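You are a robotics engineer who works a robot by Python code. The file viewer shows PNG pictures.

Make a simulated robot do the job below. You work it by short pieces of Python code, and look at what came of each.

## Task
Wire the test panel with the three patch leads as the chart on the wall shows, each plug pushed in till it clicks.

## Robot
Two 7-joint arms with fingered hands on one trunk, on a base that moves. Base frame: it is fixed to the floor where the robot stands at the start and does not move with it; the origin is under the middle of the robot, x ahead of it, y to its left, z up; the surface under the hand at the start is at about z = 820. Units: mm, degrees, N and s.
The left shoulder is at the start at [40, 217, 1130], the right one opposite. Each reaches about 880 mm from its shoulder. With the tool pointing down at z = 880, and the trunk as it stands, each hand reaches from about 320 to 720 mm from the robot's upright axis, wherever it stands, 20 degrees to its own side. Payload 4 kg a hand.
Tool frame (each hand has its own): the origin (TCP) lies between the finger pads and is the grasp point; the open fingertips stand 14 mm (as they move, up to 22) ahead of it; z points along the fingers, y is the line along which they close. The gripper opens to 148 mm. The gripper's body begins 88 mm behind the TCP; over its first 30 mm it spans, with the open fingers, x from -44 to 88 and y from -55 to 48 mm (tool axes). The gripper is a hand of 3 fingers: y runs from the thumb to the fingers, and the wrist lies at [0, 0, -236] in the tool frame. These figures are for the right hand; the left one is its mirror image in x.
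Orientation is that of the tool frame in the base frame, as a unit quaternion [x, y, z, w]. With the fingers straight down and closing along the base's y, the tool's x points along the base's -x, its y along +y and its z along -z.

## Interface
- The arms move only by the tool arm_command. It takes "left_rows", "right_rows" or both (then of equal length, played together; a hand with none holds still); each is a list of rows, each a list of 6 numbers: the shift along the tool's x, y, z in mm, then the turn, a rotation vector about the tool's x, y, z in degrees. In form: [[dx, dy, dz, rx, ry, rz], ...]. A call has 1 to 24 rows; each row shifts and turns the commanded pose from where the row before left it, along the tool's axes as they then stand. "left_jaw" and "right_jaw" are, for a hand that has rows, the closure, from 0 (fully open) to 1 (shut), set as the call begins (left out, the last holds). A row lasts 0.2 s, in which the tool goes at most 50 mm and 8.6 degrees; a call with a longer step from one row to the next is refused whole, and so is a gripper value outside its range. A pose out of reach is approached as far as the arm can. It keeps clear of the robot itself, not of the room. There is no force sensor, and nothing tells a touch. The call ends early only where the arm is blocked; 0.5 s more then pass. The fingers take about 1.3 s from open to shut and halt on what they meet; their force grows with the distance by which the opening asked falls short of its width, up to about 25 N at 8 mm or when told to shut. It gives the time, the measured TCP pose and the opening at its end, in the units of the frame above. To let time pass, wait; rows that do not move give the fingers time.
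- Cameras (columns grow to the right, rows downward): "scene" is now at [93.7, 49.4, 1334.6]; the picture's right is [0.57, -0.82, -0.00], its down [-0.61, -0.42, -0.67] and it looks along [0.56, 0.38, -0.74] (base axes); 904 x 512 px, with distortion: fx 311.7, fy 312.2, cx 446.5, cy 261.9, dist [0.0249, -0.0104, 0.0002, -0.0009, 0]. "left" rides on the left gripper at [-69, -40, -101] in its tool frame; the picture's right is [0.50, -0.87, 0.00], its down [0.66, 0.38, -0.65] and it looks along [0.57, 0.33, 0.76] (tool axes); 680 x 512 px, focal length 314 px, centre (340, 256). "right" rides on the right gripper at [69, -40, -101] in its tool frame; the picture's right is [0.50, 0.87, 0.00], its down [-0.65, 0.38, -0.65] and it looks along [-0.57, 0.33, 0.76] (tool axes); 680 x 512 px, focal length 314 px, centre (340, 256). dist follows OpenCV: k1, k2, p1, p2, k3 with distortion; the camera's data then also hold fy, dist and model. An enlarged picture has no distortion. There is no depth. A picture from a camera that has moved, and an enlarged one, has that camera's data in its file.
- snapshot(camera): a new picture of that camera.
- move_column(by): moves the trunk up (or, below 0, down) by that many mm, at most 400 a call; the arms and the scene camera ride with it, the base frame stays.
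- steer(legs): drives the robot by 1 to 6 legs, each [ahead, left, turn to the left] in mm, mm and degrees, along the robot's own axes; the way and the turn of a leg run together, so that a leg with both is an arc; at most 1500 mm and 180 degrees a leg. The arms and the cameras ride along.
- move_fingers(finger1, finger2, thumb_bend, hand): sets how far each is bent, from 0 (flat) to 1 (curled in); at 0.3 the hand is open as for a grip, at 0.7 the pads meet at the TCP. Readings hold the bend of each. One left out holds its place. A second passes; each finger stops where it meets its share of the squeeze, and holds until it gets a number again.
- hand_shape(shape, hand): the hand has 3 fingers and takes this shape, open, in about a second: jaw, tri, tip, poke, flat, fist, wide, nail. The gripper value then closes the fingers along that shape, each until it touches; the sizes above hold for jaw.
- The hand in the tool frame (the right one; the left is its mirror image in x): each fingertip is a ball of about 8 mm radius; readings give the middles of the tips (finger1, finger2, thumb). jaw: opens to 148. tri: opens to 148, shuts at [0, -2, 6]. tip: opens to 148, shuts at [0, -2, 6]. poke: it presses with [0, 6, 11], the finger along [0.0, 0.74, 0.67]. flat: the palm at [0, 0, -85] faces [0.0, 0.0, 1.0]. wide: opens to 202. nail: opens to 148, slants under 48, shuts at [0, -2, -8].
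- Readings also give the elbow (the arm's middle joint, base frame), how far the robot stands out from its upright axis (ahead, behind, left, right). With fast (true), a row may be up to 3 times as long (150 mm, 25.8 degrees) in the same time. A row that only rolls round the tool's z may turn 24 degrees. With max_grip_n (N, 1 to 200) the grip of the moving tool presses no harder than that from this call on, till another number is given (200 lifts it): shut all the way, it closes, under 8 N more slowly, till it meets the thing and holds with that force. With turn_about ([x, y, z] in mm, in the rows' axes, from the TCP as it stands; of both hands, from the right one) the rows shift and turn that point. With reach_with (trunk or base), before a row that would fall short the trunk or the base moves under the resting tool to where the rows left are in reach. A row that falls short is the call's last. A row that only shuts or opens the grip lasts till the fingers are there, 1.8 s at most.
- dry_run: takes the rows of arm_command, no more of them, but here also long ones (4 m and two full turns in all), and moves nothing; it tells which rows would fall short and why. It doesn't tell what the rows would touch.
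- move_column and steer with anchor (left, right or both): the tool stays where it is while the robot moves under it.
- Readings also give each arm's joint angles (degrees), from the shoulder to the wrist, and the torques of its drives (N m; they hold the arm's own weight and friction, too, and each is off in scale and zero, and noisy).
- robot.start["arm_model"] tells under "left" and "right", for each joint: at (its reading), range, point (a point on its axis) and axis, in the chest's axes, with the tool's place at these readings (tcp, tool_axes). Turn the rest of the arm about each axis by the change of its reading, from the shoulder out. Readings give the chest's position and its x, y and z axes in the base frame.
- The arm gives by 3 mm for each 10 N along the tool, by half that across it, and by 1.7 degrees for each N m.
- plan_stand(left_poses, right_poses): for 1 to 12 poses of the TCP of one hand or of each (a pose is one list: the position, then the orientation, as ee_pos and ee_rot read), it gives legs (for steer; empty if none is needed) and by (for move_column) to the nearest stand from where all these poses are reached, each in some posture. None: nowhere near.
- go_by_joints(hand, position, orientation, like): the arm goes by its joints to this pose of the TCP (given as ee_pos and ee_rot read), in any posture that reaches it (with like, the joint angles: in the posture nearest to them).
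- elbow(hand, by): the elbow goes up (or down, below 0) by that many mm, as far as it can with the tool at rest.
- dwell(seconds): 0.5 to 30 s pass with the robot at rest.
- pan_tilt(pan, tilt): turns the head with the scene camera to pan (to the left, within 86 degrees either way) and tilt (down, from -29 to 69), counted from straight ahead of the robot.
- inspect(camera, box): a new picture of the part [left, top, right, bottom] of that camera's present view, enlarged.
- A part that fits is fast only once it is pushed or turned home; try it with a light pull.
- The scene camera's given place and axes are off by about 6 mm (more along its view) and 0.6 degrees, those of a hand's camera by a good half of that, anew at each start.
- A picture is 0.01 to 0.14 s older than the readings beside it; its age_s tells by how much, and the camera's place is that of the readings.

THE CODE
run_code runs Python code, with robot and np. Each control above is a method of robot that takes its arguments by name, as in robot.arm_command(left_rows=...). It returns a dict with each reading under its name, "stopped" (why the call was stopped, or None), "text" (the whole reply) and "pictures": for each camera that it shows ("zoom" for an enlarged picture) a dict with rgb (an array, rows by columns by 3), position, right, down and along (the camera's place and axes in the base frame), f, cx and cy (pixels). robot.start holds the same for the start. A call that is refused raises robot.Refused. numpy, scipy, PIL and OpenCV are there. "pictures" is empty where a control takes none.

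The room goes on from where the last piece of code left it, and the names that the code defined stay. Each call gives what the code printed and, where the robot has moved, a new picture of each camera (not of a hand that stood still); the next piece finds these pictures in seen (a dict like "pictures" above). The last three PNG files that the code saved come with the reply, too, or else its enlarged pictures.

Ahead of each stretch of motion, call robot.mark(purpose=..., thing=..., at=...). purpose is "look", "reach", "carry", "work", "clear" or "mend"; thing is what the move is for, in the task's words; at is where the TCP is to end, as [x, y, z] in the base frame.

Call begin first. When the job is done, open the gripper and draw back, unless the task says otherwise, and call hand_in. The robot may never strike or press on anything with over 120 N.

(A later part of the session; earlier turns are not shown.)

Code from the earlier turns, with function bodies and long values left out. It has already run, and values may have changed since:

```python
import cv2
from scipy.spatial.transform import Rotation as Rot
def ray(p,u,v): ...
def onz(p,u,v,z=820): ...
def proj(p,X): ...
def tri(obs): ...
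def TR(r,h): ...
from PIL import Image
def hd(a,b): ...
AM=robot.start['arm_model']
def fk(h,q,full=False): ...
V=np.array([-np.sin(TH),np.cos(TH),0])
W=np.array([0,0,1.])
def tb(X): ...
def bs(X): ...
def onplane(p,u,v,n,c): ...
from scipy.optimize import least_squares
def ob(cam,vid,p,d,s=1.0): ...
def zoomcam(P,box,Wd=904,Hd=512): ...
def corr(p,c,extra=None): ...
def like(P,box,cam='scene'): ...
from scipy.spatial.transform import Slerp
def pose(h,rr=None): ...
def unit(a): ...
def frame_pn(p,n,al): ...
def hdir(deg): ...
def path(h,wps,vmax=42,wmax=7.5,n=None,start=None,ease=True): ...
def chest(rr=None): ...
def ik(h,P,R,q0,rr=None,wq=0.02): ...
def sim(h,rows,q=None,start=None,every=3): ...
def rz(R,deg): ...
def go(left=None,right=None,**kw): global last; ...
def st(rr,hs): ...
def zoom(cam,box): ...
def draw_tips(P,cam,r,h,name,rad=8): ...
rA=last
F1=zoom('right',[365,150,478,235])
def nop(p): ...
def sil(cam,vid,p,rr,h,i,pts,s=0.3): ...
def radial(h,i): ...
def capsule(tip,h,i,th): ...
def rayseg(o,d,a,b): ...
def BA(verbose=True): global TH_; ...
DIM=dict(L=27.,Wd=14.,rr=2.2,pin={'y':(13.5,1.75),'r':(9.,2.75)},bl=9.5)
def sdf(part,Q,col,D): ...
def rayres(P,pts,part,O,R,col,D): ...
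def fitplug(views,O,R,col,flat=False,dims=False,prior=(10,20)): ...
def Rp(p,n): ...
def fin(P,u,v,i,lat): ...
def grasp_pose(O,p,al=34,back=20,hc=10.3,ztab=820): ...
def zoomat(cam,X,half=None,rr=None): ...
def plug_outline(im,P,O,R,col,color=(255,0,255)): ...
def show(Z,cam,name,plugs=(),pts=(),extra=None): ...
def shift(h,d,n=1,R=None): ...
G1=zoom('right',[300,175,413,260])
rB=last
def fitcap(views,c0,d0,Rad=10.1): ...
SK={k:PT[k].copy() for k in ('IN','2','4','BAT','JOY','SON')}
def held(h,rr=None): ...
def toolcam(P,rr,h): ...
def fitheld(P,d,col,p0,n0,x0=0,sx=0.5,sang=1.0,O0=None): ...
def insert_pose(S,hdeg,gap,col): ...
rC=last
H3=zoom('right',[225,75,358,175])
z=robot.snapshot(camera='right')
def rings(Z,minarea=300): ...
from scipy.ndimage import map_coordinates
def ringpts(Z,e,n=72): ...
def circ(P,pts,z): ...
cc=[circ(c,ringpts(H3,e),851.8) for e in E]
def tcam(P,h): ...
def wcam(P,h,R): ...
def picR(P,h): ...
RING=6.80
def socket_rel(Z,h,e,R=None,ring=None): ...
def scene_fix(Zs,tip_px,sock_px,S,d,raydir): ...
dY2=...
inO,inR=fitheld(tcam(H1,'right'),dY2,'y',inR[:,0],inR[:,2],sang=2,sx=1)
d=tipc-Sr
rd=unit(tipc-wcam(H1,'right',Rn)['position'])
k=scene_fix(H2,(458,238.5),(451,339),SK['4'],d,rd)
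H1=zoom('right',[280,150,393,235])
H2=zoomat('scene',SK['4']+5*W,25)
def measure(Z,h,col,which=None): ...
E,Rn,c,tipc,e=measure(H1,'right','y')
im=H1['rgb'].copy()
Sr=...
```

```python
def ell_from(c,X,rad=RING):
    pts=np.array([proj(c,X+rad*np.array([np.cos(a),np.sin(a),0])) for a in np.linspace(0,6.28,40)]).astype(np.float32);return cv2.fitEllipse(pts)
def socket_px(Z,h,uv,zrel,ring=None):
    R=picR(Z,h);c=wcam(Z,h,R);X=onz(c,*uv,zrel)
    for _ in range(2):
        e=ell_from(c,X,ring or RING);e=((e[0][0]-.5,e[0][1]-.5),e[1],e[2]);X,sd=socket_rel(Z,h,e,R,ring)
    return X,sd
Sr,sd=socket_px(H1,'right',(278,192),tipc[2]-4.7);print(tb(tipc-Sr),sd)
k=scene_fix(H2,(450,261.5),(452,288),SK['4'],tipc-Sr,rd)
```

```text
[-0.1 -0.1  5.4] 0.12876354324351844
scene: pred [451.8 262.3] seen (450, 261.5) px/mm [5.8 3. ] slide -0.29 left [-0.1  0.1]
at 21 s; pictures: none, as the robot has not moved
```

```python
robot.mark(purpose='work',thing='push yellow plug into socket 4',at=(pose('right')[0]-19*W).tolist())
zrel0=Sr[2];S3rel=None
r=go(right=shift('right',[0.1,0.25,-6],2,Rn)+shift('right',[0,0,-14],4,Rn))
H1=zoom('right',[300,175,413,260]);H3=zoom('right',[225,105,358,205]);H2=zoomat('scene',SK['4']+5*W,30)
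im=H1['rgb'].copy();plug_outline(im,tcam(H1,'right'),inO,inR,'y');Image.fromarray(im).save('a.png');Image.fromarray(H2['rgb']).save('b.png');Image.fromarray(H3['rgb']).save('c.png')
for e in rings(H3): X,sd=socket_rel(H3,'right',e);print('ring',tb(X),sd,'front face above it',(picR(H3,'right')@inO)[2]-X[2])
```

```text
t 23.0 stopped None
right [505.9 598.8 875.7] z [0.302, -0.433, -0.849] y [0.47, -0.707, 0.528] open 5.5 [0.69, 0.69, 0.74] [[10.9, 5.0, 4.6], [-11.0, 5.7, 5.1], [-0.6, -2.6, 2.2]] 
  q [105.0, -14.7, -122.6, 75.1, -117.5, 101.3, -69.7] elb [ 357.1  463.6 1203.3] tq [8.24, 2.14, 2.17, -2.1, 0.38, -0.57, -0.2]
ring [  7.3  28.7 -22.1] 0.029467586378257752 front face above it 2.585415341465879
at 23 s; pictures: scene, right, a.png, b.png, c.png
```

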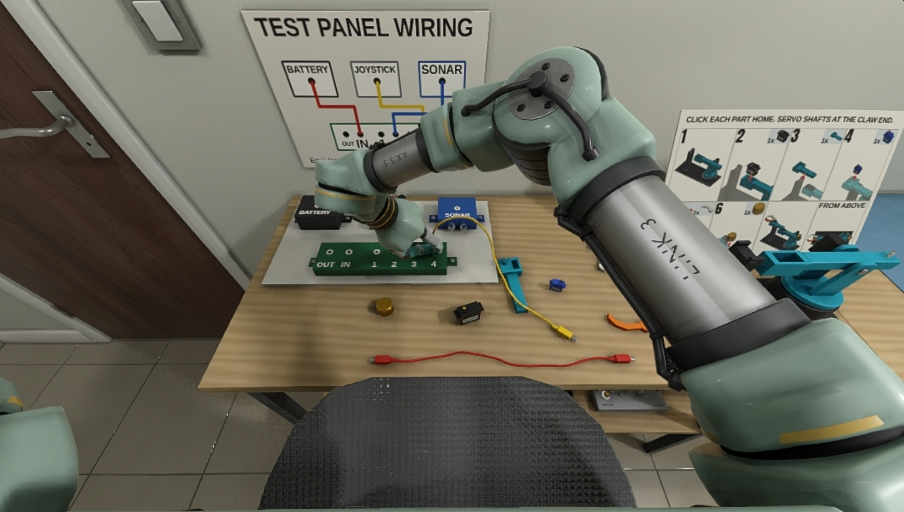

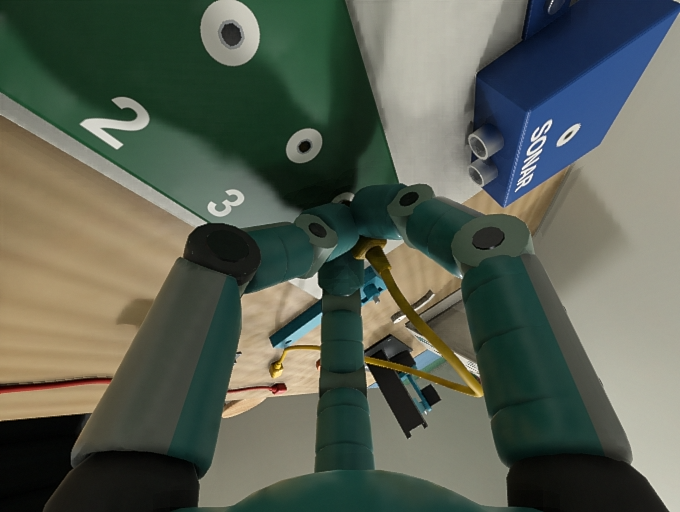

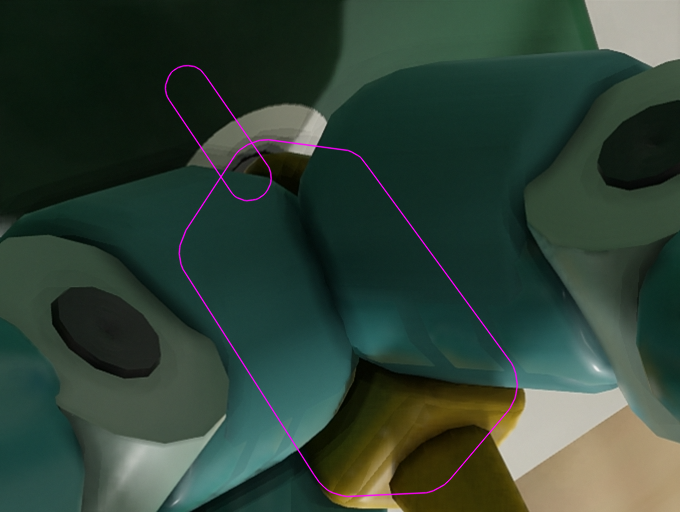

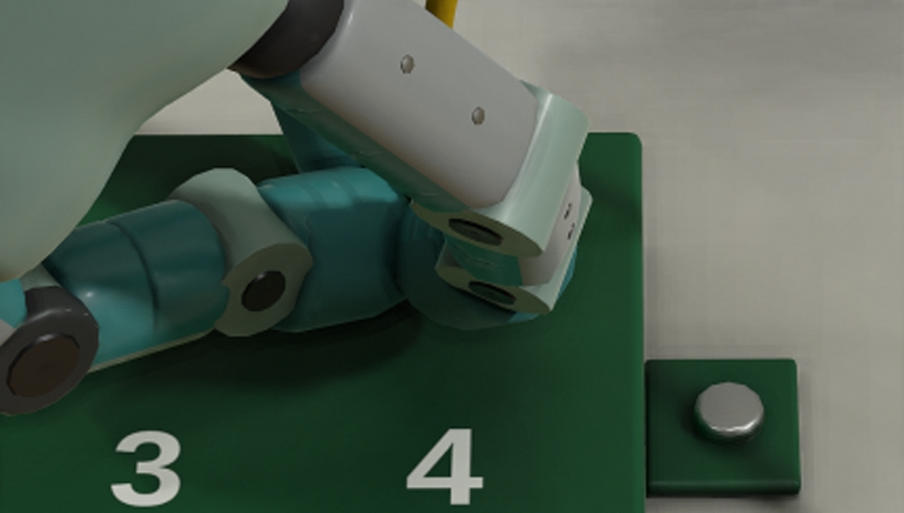

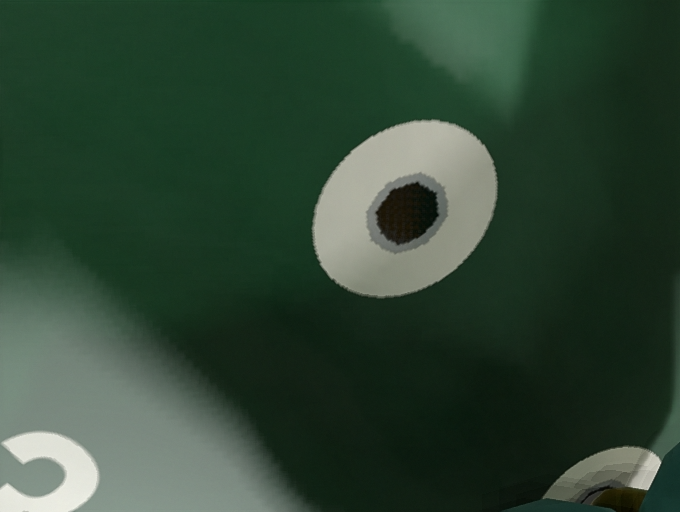

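```python
def look_seat(h,col,S,box1=[300,175,413,260],box3=[225,105,358,205],ring=None):
    global H1,H2,H3
    H1=zoom(h,box1);H3=zoom(h,box3);H2=zoomat('scene',S+5*W,30)
    im=H1['rgb'].copy();plug_outline(im,tcam(H1,h),inO,inR,col);Image.fromarray(im).save('a.png');Image.fromarray(H2['rgb']).save('b.png');Image.fromarray(H3['rgb']).save('c.png')
    for e in rings(H3): X,sd=socket_rel(H3,h,e,ring=ring);print('ring',tb(X),round(sd,2),'unslipped front face above it %.2f'%((picR(H3,h)@inO)[2]-X[2]))
r=go(right=shift('right',[0,0,-5],2,Rn))
look_seat('right','y',SK['4'])
```

```text
t 23.8 stopped None
right [506.2 599.1 871.6] z [0.302, -0.433, -0.849] y [0.47, -0.707, 0.528] open 5.9 [0.69, 0.69, 0.73] [[10.9, 5.0, 4.6], [-11.0, 5.7, 5.1], [-0.6, -2.6, 2.2]] 
  q [104.5, -14.9, -122.9, 74.8, -117.7, 101.1, -69.5] elb [ 355.2  461.8 1199.2] tq [8.49, 0.67, 2.92, -1.74, 0.49, -0.83, -0.35]
ring [  7.1  28.6 -17.8] 0.03 unslipped front face above it -1.72
at 24 s; pictures: scene, right, a.png, b.png, c.png
```

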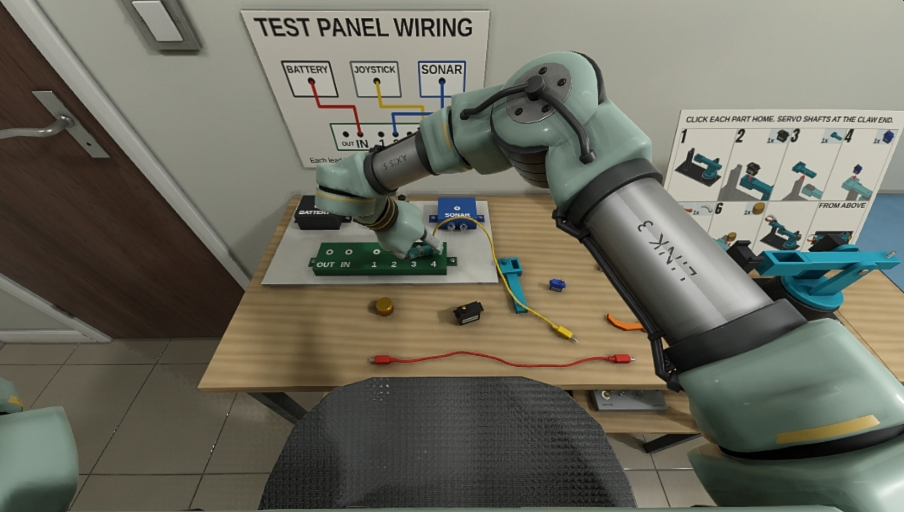

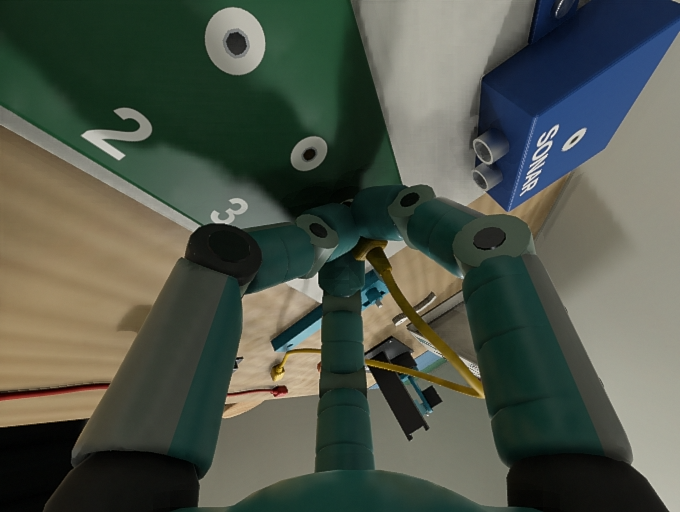

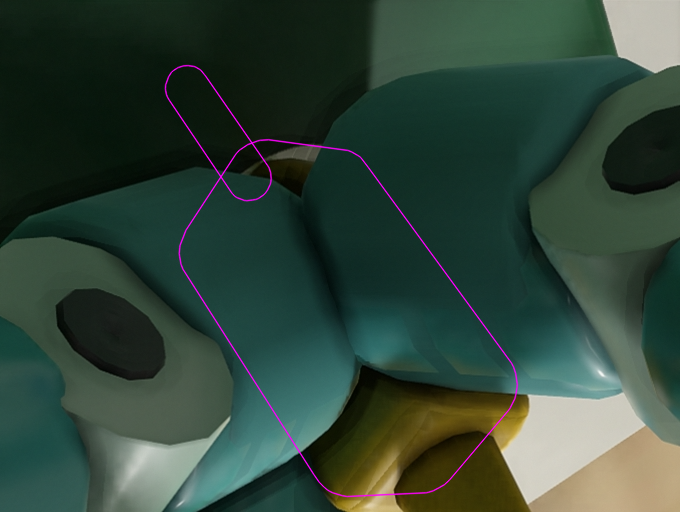

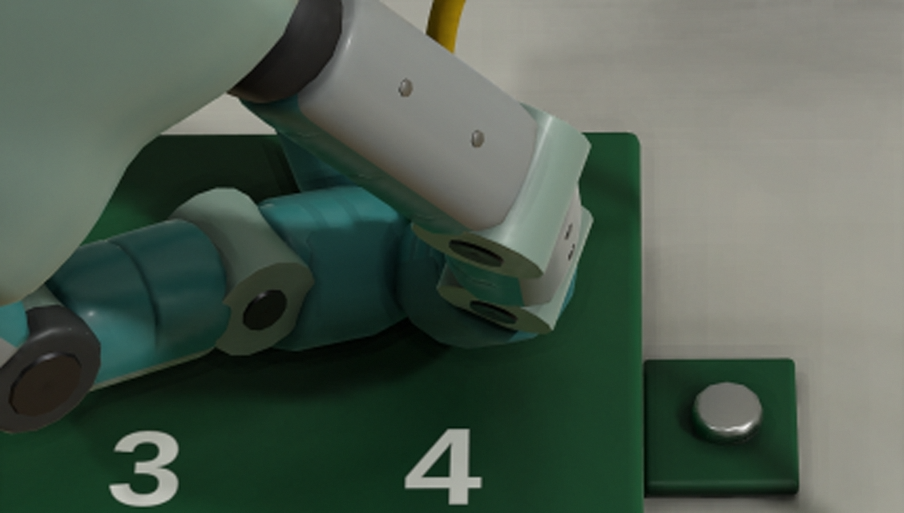

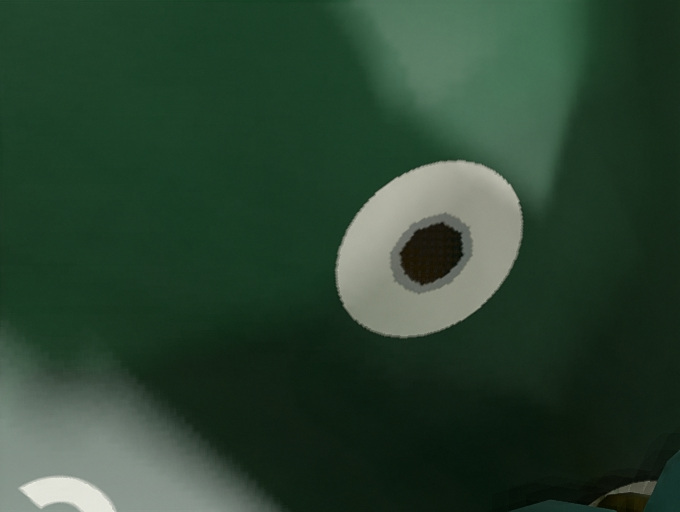

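```python
r=go(right=shift('right',[0,0,-3],1,Rn))
look_seat('right','y',SK['4'])
```

```text
t 24.5 stopped None
right [504.5 601.4 869.7] z [0.302, -0.437, -0.847] y [0.466, -0.708, 0.531] open 6.1 [0.69, 0.69, 0.74] [[11.0, 5.3, 4.0], [-11.0, 5.7, 5.1], [-0.2, -1.0, 1.3]] 
  q [104.3, -15.0, -123.0, 74.5, -117.7, 101.1, -69.5] elb [ 353.7  460.9 1199.6] tq [6.65, 0.13, 2.15, -2.11, 0.68, -1.13, -0.12]
ring [  7.2  28.4 -17.2] 0.03 unslipped front face above it -2.34
at 25 s; pictures: scene, a.png, b.png, c.png
```

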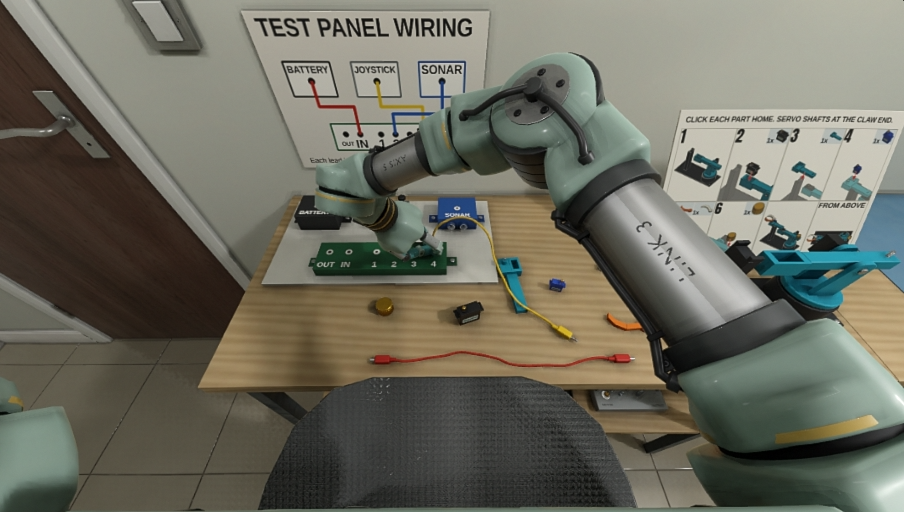

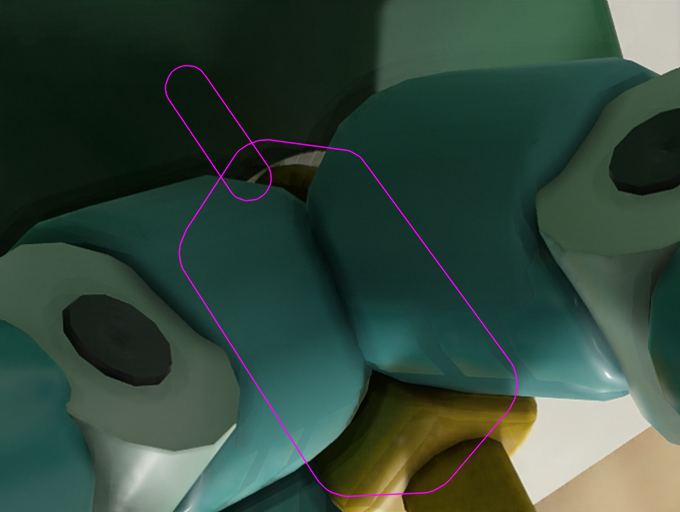

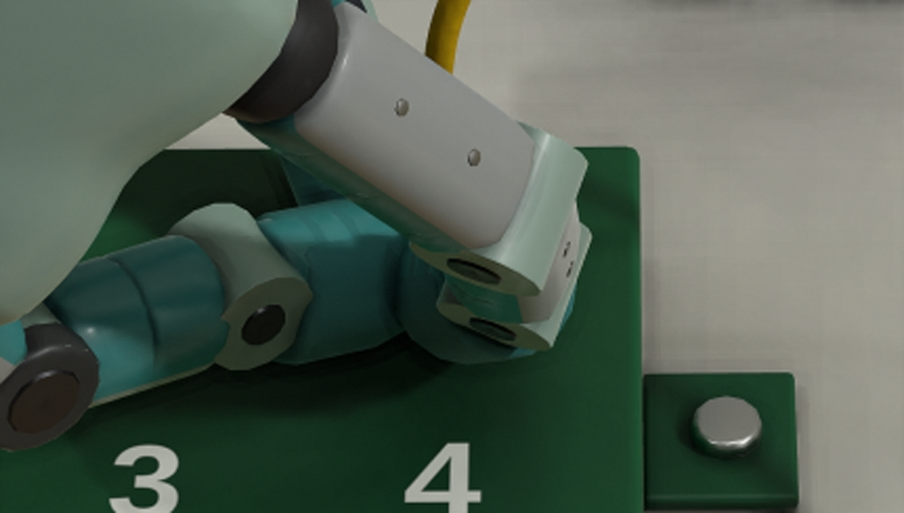

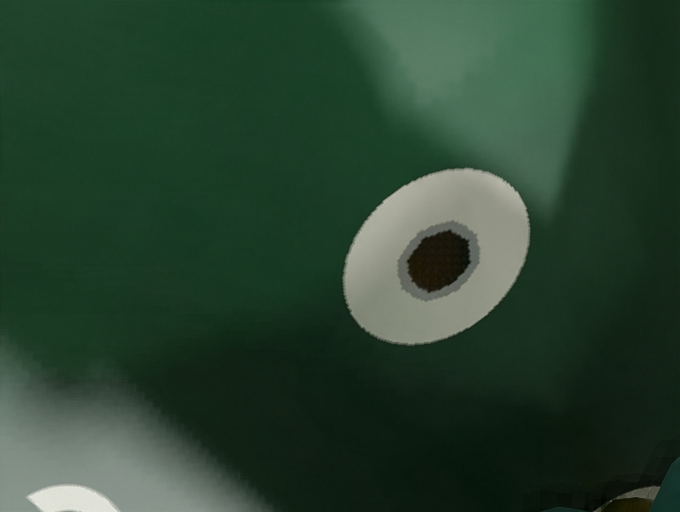

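```python
robot.mark(purpose='work',thing='light pull on yellow plug in socket 4',at=(pose('right')[0]+3*W).tolist())
r=go(right=shift('right',[0,0,13.3],3,Rn))
look_seat('right','y',SK['4'])
```

```text
t 25.7 stopped None
right [506.  598.5 872.5] z [0.295, -0.431, -0.853] y [0.475, -0.708, 0.522] open 6.9 [0.69, 0.69, 0.74] [[10.7, 3.8, 5.3], [-11.2, 3.2, 5.0], [-0.2, -1.0, 1.3]] 
  q [104.9, -14.5, -122.7, 75.4, -117.2, 101.0, -69.7] elb [ 354.9  461.2 1198.6] tq [15.99, 3.02, 6.39, -3.82, -1.05, 0.11, -0.07]
ring [  6.3  29.4 -19.1] 0.02 unslipped front face above it -0.53
at 26 s; pictures: scene, a.png, b.png, c.png
```

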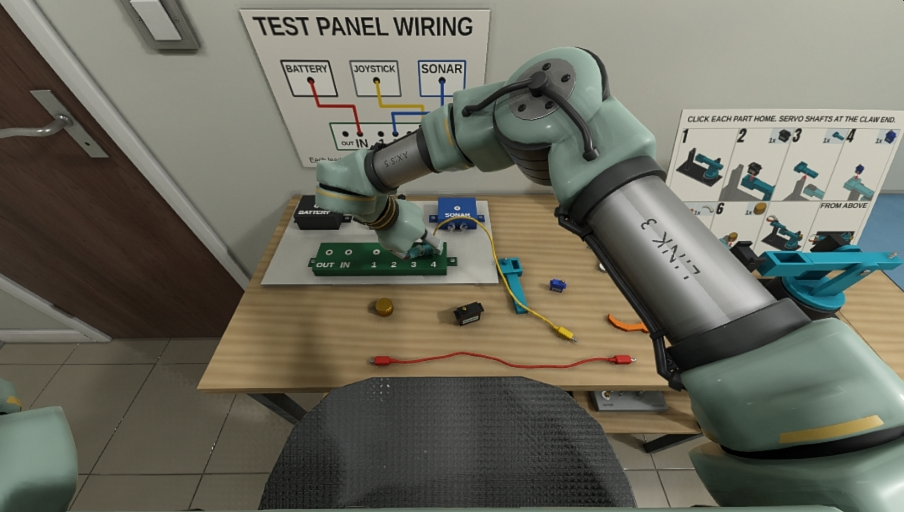

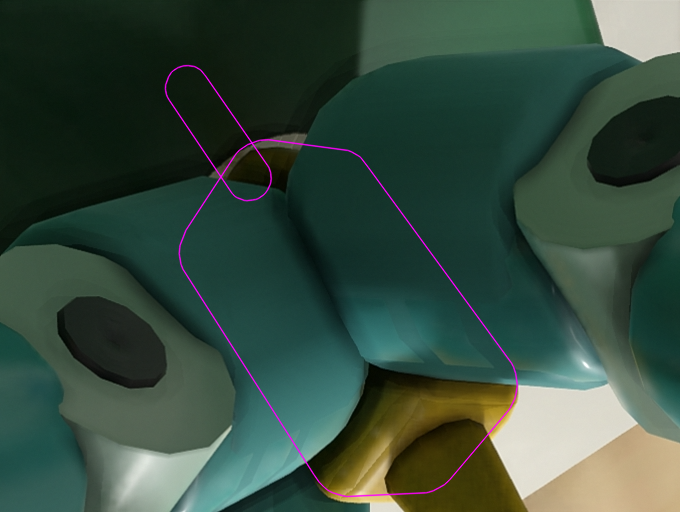

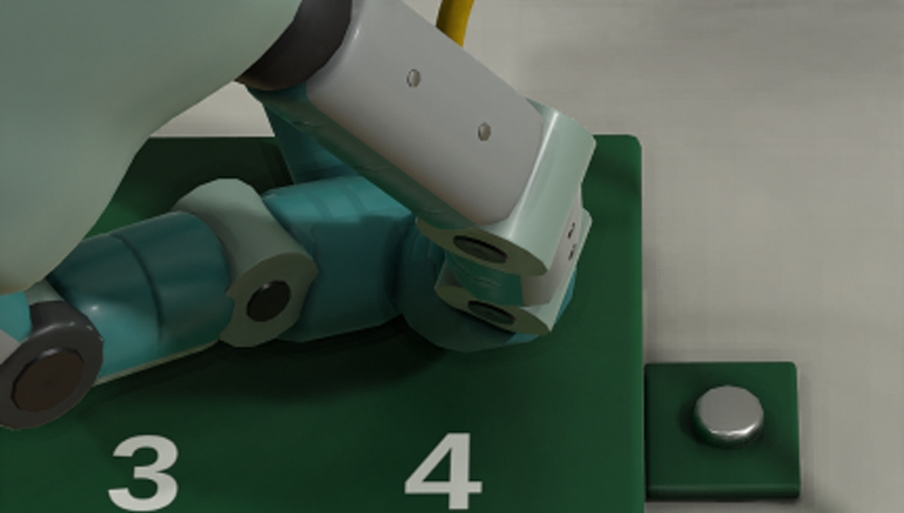

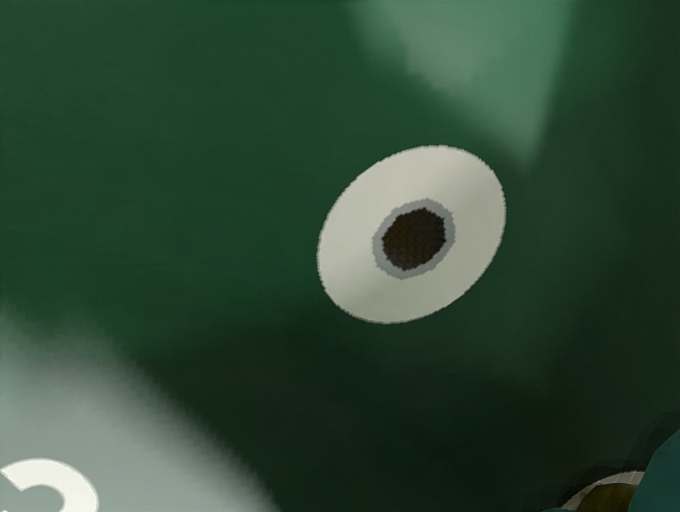

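```python
P0,R0_=pose('right');tgt=P0+45*hdir(124)+60*W
robot.mark(purpose='clear',thing='yellow plug in socket 4',at=tgt.tolist())
last=robot.move_fingers(finger1=0.63,finger2=0.63,thumb_bend=0.69,hand='right');st(last,['right'])
H1=zoom('right',[280,150,420,275]);Image.fromarray(H1['rgb']).save('a.png')
```

```text
t 27.0 stopped None
right [504.5 600.7 875.1] z [0.296, -0.431, -0.852] y [0.474, -0.708, 0.523] open 13.4 [0.63, 0.63, 0.69] [[19.1, 10.3, 6.1], [-18.1, 9.7, 6.5], [-0.1, -10.4, 6.2]] 
  q [105.2, -14.6, -122.6, 75.4, -117.1, 101.1, -69.7] elb [ 357.   461.3 1204.4] tq [13.05, 3.07, 3.82, -4.15, -0.56, 0.25, -0.13]
at 27 s; pictures: scene, right, a.png
```

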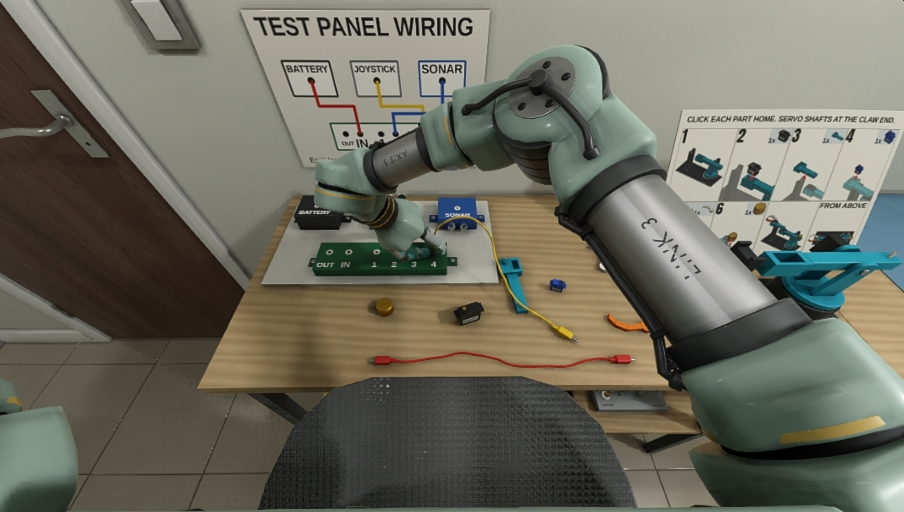

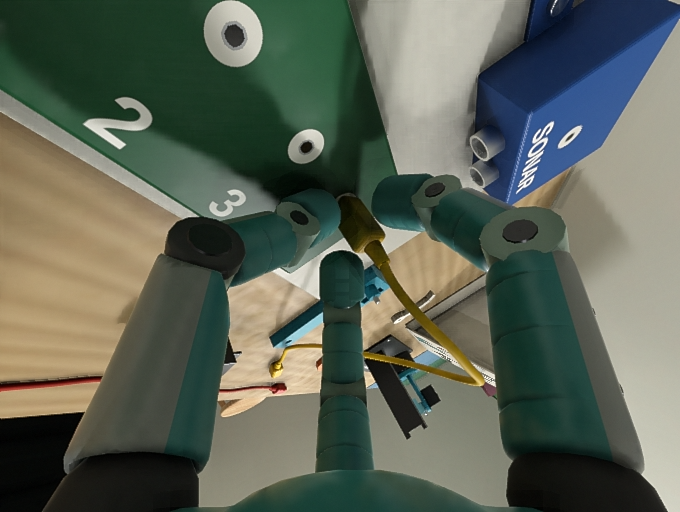

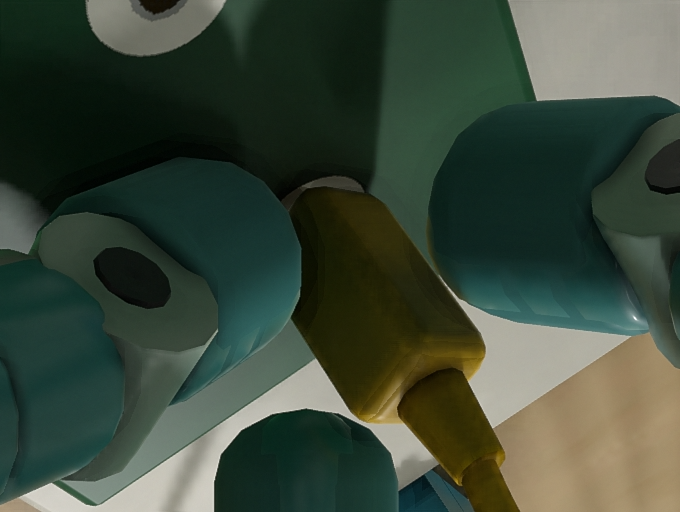

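```python
print(robot.inspect.__doc__ if robot.inspect.__doc__ else '')
inO0,inR0=inO.copy(),inR.copy()
def postures(h,P,R,rr=None,n=14,seed=0):
    rng=np.random.default_rng(seed);lim=np.array(AM[h]['range']);out=[]
    for _ in range(n):
        q0=rng.uniform(lim[:,0]*.8,lim[:,1]*.8);q0[0]=rng.uniform(40,130);q0[1]=rng.uniform(0,50);q0[3]=rng.uniform(60,120)
        q,e,pts=ik(h,P,R,q0,rr,wq=0.005)
        if e<1: out.append((q,pts[3],min((q-lim[:,0]).min(),(lim[:,1]-q).min())))
    for q,el,m in sorted(out,key=lambda x:-x[2])[:6]: print('  q',q.round(),'elbow',el.round(),'margin',round(m))
    if not out: print('  none')
R2O=bs([289,685.1,826.5]);R1O=bs([288.4,253.2,826.5])
for nm,h,(P,R) in [('L R2','left',grasp_pose(R2O,V)),('R R1','right',grasp_pose(R1O,-V)),('L R1','left',grasp_pose(R1O,-V)),('L BAT135','left',insert_pose(SK['BAT'],135,-9,'r')),('R IN235','right',insert_pose(SK['IN'],235,-9,'r'))]:
    print(nm);postures(h,P,R)
print(last['left_joint angles'],last['right_joint angles'])
```

```text
L R2
  q [ 106.  -21. -137.  106.  151. -107.   51.] elbow [ 342.  628. 1197.] margin 2
  q [ 106.  -21. -137.  106.  -97.  107.  162.] elbow [ 342.  628. 1197.] margin 2
R R1
  q [  92.   20. -129.  130. -150.  146.  146.] elbow [ 367.  245. 1122.] margin 14
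  q [ 104.    7. -145.  130.  128. -110.   60.] elbow [ 374.  315. 1191.] margin 2
  q [  7. -14. -16. 130.  21. 162. -25.] elbow [ 86. 443. 782.] margin 2
  q [  5. -21. -11. 130.  38. 140.  -7.] elbow [ 75. 482. 793.] margin 2
  q [  5. -21. -11. 130.  38. 140.  -7.] elbow [ 75. 482. 793.] margin 2
  q [  5. -21. -11. 130.  38. 140.  -7.] elbow [ 75. 482. 793.] margin 2
L R1
  q [  65.   -1.  -94.  106. -150.   47.   14.] elbow [344. 742. 970.] margin 14
  q [  55.   -1.  -84.  106. -150.   58.   -2.] elbow [314. 741. 919.] margin 14
  q [  69.   -2.  -99.  106. -151.   43.   22.] elbow [353. 739. 992.] margin 13
  q [  70.   -2. -100.  106. -151.   42.   24.] elbow [356. 738. 998.] margin 13
  q [ 104.  -20. -135.  106.  146.   31.  129.] elbow [ 347.  636. 1188.] margin 3
  q [  33.   -8.  -62.  106. -162.   82.  -34.] elbow [224. 703. 836.] margin 2
L BAT135
  q [ 67.  45. -52.  73. 108. -90.   1.] elbow [ 277. 1019. 1036.] margin 56
  q [ 81.  49. -81.  73. 117. -73.  -5.] elbow [ 275. 1035. 1092.] margin 47
  q [ 103.   46. -123.   73.  138.  -50.  -21.] elbow [ 284. 1024. 1175.] margin 24
  q [ 54.  14.  12.  73. 152. 143.  74.] elbow [318. 875. 945.] margin 12
  q [ 93. -12. 103.  73.  79. 107.  37.] elbow [ 378.  731. 1142.] margin 11
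  q [ 81. -12.  81.  73.  87. 126.  35.] elbow [ 375.  729. 1078.] margin 11
R IN235
  q [ 79.  -1. -86.  83.  85. -77.  54.] elbow [ 373.  383. 1063.] margin 22
  q [ 87.  -1. -97.  83.  88. -66.  54.] elbow [ 378.  384. 1107.] margin 22
  q [  88.   -1.  -98.   83. -127.   65. -161.] elbow [ 379.  384. 1112.] margin 11
  q [ 110.  -12. -131.   83.  -92.   28. -144.] elbow [ 353.  441. 1232.] margin 11
  q [ 117.  -18. -142.   83.  117.  -15.   38.] elbow [ 331.  476. 1260.] margin 5
  q [  65.   -5.  -64.   83. -162.   98.  170.] elbow [346. 405. 984.] margin 2
[118.1, 30.4, 41.9, 122.2, 6.3, 127.4, 57.6] [105.2, -14.6, -122.6, 75.4, -117.1, 101.1, -69.7]
at 27 s; pictures: none, as the robot has not moved
```

```python
def grasp_pose(O,p,al=34,dz=0):
    p=unit([p[0],p[1],0]);R=frame_pn(p,W,al);return np.array([O[0],O[1],826.5+dz])-R@np.array([0,0.3,22.0]),R
Gp,GR=grasp_pose(R2O,V);print(tb(Gp))
P0,R0_=pose('right')
r=go(right=path('right',[(P0+30*hdir(124)+42*W,R0_)],n=2))
P0,R0_=pose('right');sl=Slerp([0,1],Rot.from_matrix([R0_,GR]))
wps=[(bs([420,655,945]),sl(.3).as_matrix()),(bs([320,660,915]),sl(.8).as_matrix()),(Gp+20*W-3*V,GR)]
rows=path('right',wps);sim('right',rows,every=3);d=robot.dry_run(right_rows=rows)['text'];print(d)
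if d.startswith('every row'):
    robot.mark(purpose='reach',thing='red lead, left plug',at=Gp.tolist())
    r=go(right=rows,right_jaw=0.82)
    Zh=zoom('right',[290,150,450,270]);show(Zh,'right','a.png',[(R2O,Rp(V,W),'r')])
    Zs_=zoomat('scene',R2O-13*V,60);show(Zs_,'scene','b.png',[(R2O,Rp(V,W),'r')])
    Zy=zoomat('scene',SK['4'],60);Image.fromarray(Zy['rgb']).save('c.png')
```

```text
[289.  667.  839.1]
t 28.0 stopped None
right [489.1 623.8 917. ] z [0.296, -0.433, -0.852] y [0.476, -0.706, 0.524] open 12.4 [0.63, 0.63, 0.69] [[19.1, 10.3, 6.1], [-18.1, 9.7, 6.5], [-0.4, -10.5, 5.7]] 
  q [109.2, -16.8, -118.8, 74.9, -115.9, 106.2, -72.3] elb [ 343.2  473.7 1230. ] tq [12.59, 4.39, 4.26, -3.67, -0.53, 0.28, -0.24]
0 [479.9 629.1 922.7] q [ 109.  -15. -116.   75. -115.  106.  -71.] e 0.0 elb [ 346.  469. 1230.] wr [ 416.  721. 1130.]
3 [426.8 653.8 944.6] q [ 106.   -4. -102.   90. -113.  100.  -54.] e 0.0 elb [ 364.  401. 1227.] wr [ 392.  675. 1177.]
6 [377.3 657.8 939.7] q [  96.    8.  -90.  107. -115.   90.  -35.] e 0.0 elb [ 379.  323. 1172.] wr [ 365.  602. 1168.]
9 [332.2 658.9 922.2] q [  81.   19.  -82.  123. -124.   78.  -18.] e 0.0 elb [ 367.  255. 1082.] wr [ 333.  530. 1120.]
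12 [294.6 663.3 872.4] q [  58.   28.  -79.  131. -138.   61.   -9.] e 0.0 elb [305. 202. 958.] wr [ 296.  476. 1015.]
13 [289.  664.  859.1] q [  54.   29.  -79.  131. -140.   57.   -9.] e 0.0 elb [287. 194. 937.] wr [289. 469. 991.]
every row is in reach
right fingertips at the last pose, as now bent (base frame): [[217.0, 699.0, 847.0], [181.0, 694.0, 847.0], [197.0, 708.0, 864.0]]
t 31.3 stopped None
right [289.4 663.6 859.6] z [0.004, 0.827, -0.562] y [-0.004, -0.562, -0.827] open 25.3 [0.63, 0.63, 0.64] [[18.8, 11.2, 6.1], [-18.5, 11.0, 6.4], [-0.3, -21.4, 6.1]] 
  q [54.6, 29.0, -79.7, 132.0, -141.3, 56.7, -6.5] elb [291.2 195.7 941.2] tq [9.5, 0.49, 4.91, 1.54, -0.46, -0.58, -0.2]
at 31 s; pictures: scene, right, a.png, b.png, c.png
```

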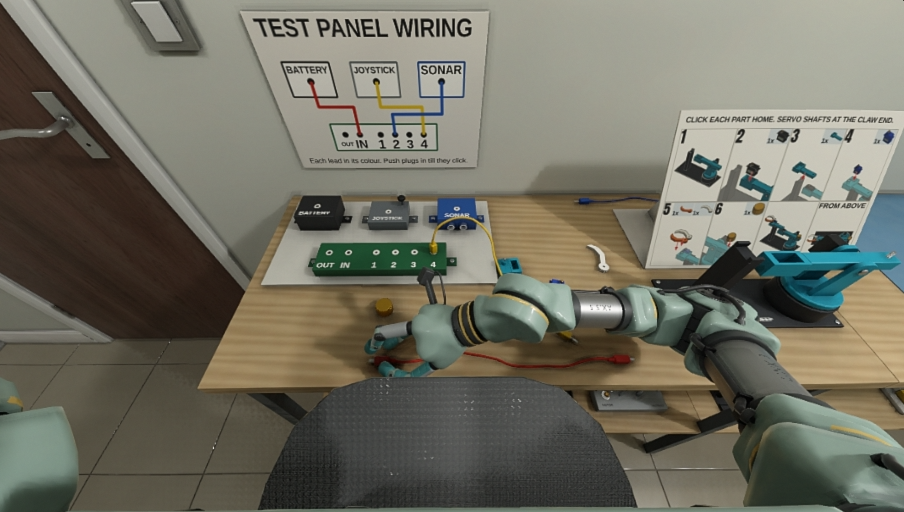

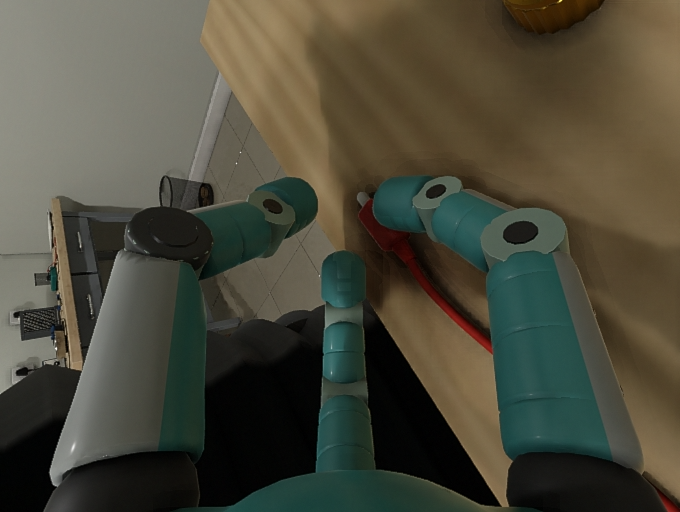

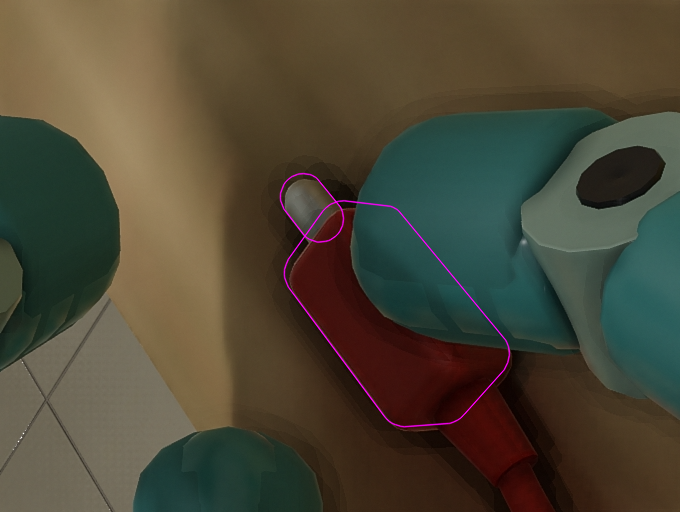

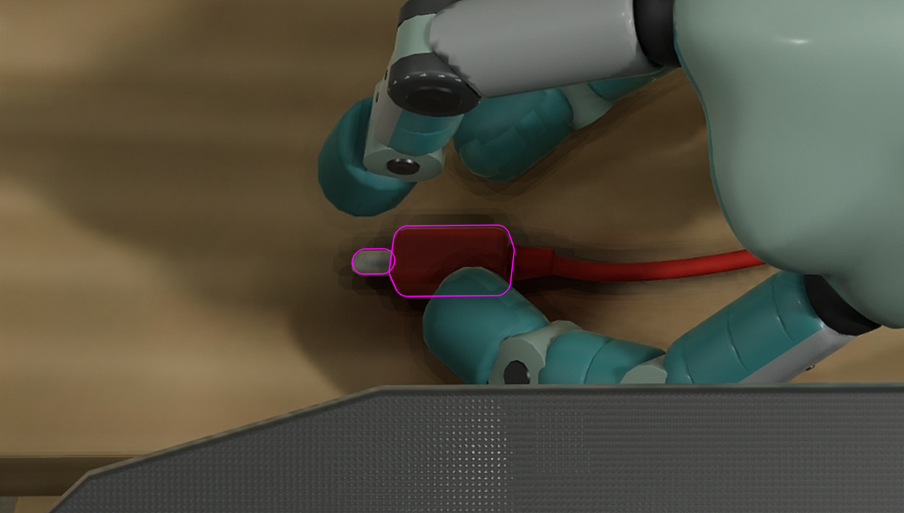

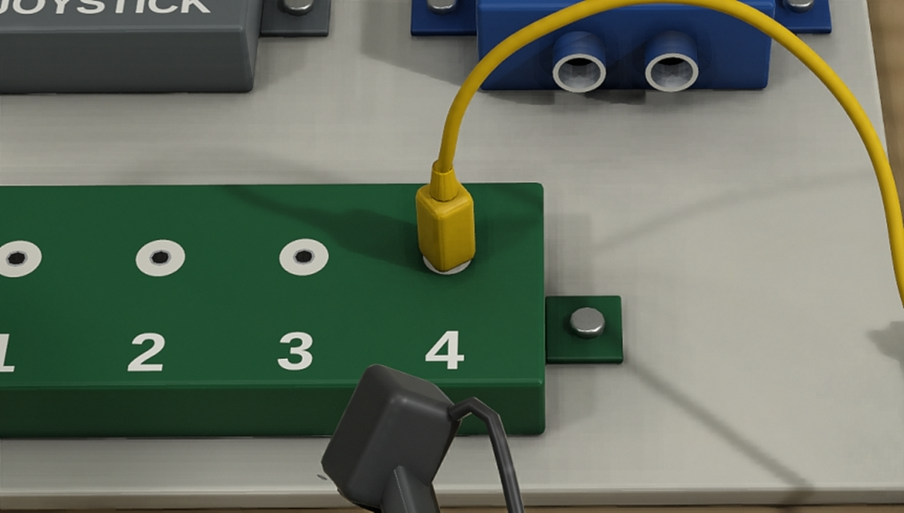

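```python
r=go(right=path('right',[(Gp-0.5*V,GR)],n=3))
Zh=zoom('right',[300,175,413,260])
c=tcam(Zh,'right');im=Zh['rgb'].copy();plug_outline(im,c,np.array([0,.3,22.]),GR.T@Rp(V,W),'r');Image.fromarray(im).save('a.png')
```

```text
t 32.2 stopped None
right [288.6 667.1 840.4] z [-0.005, 0.833, -0.554] y [0.003, -0.554, -0.833] open 25.7 [0.63, 0.63, 0.64] [[18.0, 10.1, 5.1], [-18.6, 9.7, 6.1], [-0.3, -21.4, 6.1]] 
  q [52.1, 29.0, -80.9, 129.7, -141.2, 53.7, -8.9] elb [280.4 192.9 929.5] tq [7.89, 0.89, 3.53, 1.42, -0.23, -0.2, -0.37]
at 32 s; pictures: scene, right, a.png
```

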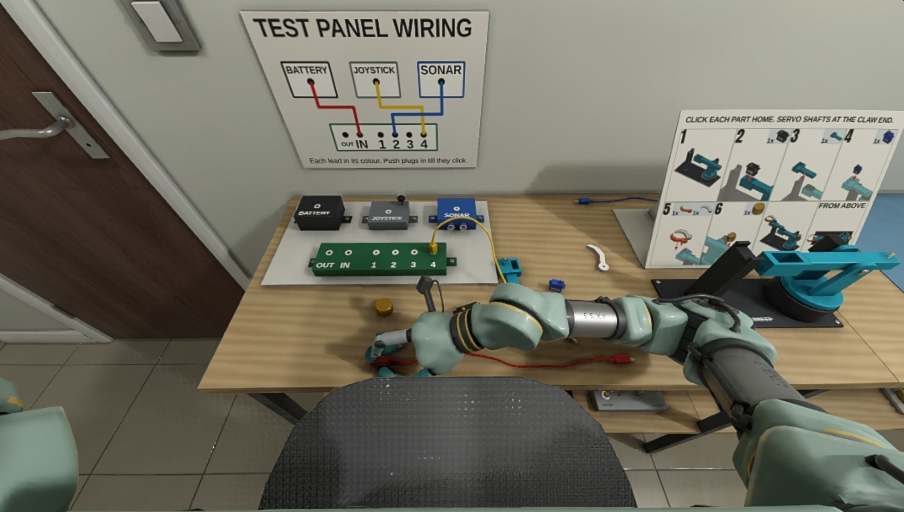

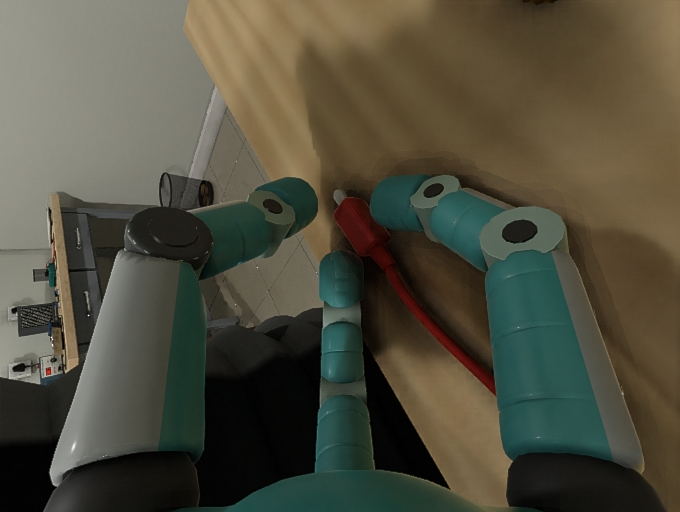

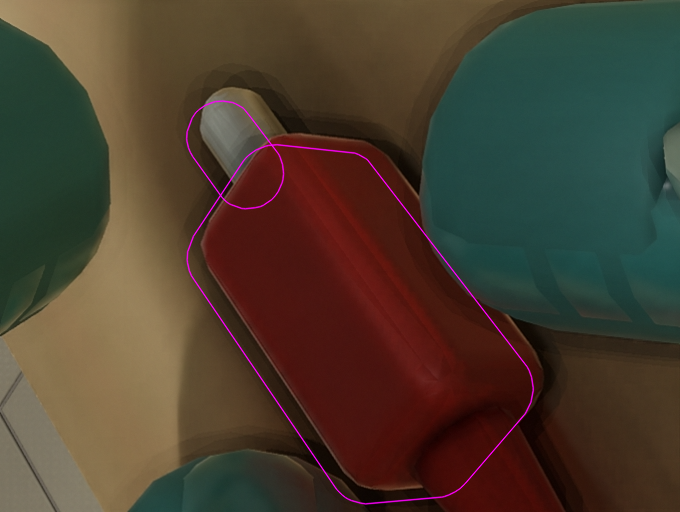

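```python
r=go(right=[[0]*6],right_jaw=1.0)
P0,R0_=pose('right')
robot.mark(purpose='carry',thing='red plug to socket IN',at=(SK['IN']+30*W).tolist())
r=go(right=path('right',[(P0+bs([2,14,40]),R0_)],n=3))
H1=zoom('right',[300,175,413,260]);Image.fromarray(H1['rgb']).save('a.png')
H2=zoomat('scene',pose('right')[0],45);Image.fromarray(H2['rgb']).save('b.png')
```

```text
t 33.9 stopped None
right [288.5 667.  838.6] z [-0.006, 0.831, -0.556] y [0.003, -0.556, -0.831] open 6.4 [0.68, 0.69, 0.73] [[11.4, 3.6, 5.4], [-11.0, 3.8, 4.8], [0.3, -2.8, 3.8]] 
  q [52.0, 28.9, -81.0, 129.6, -141.3, 53.8, -8.9] elb [281.  195.8 925.5] tq [9.15, 0.53, 5.3, 2.24, -0.33, -0.67, -0.2]
t 34.9 stopped None
right [288.9 681.6 878. ] z [-0.006, 0.831, -0.556] y [0.003, -0.556, -0.831] open 6.5 [0.68, 0.69, 0.72] [[11.4, 3.6, 5.4], [-11.0, 3.8, 4.8], [0.3, -2.8, 3.8]] 
  q [56.2, 25.6, -78.4, 131.7, -141.3, 59.4, -5.2] elb [301.1 212.1 944. ] tq [10.5, -0.69, 6.12, 1.39, -0.35, -0.61, -0.17]
at 35 s; pictures: scene, right, a.png, b.png
```

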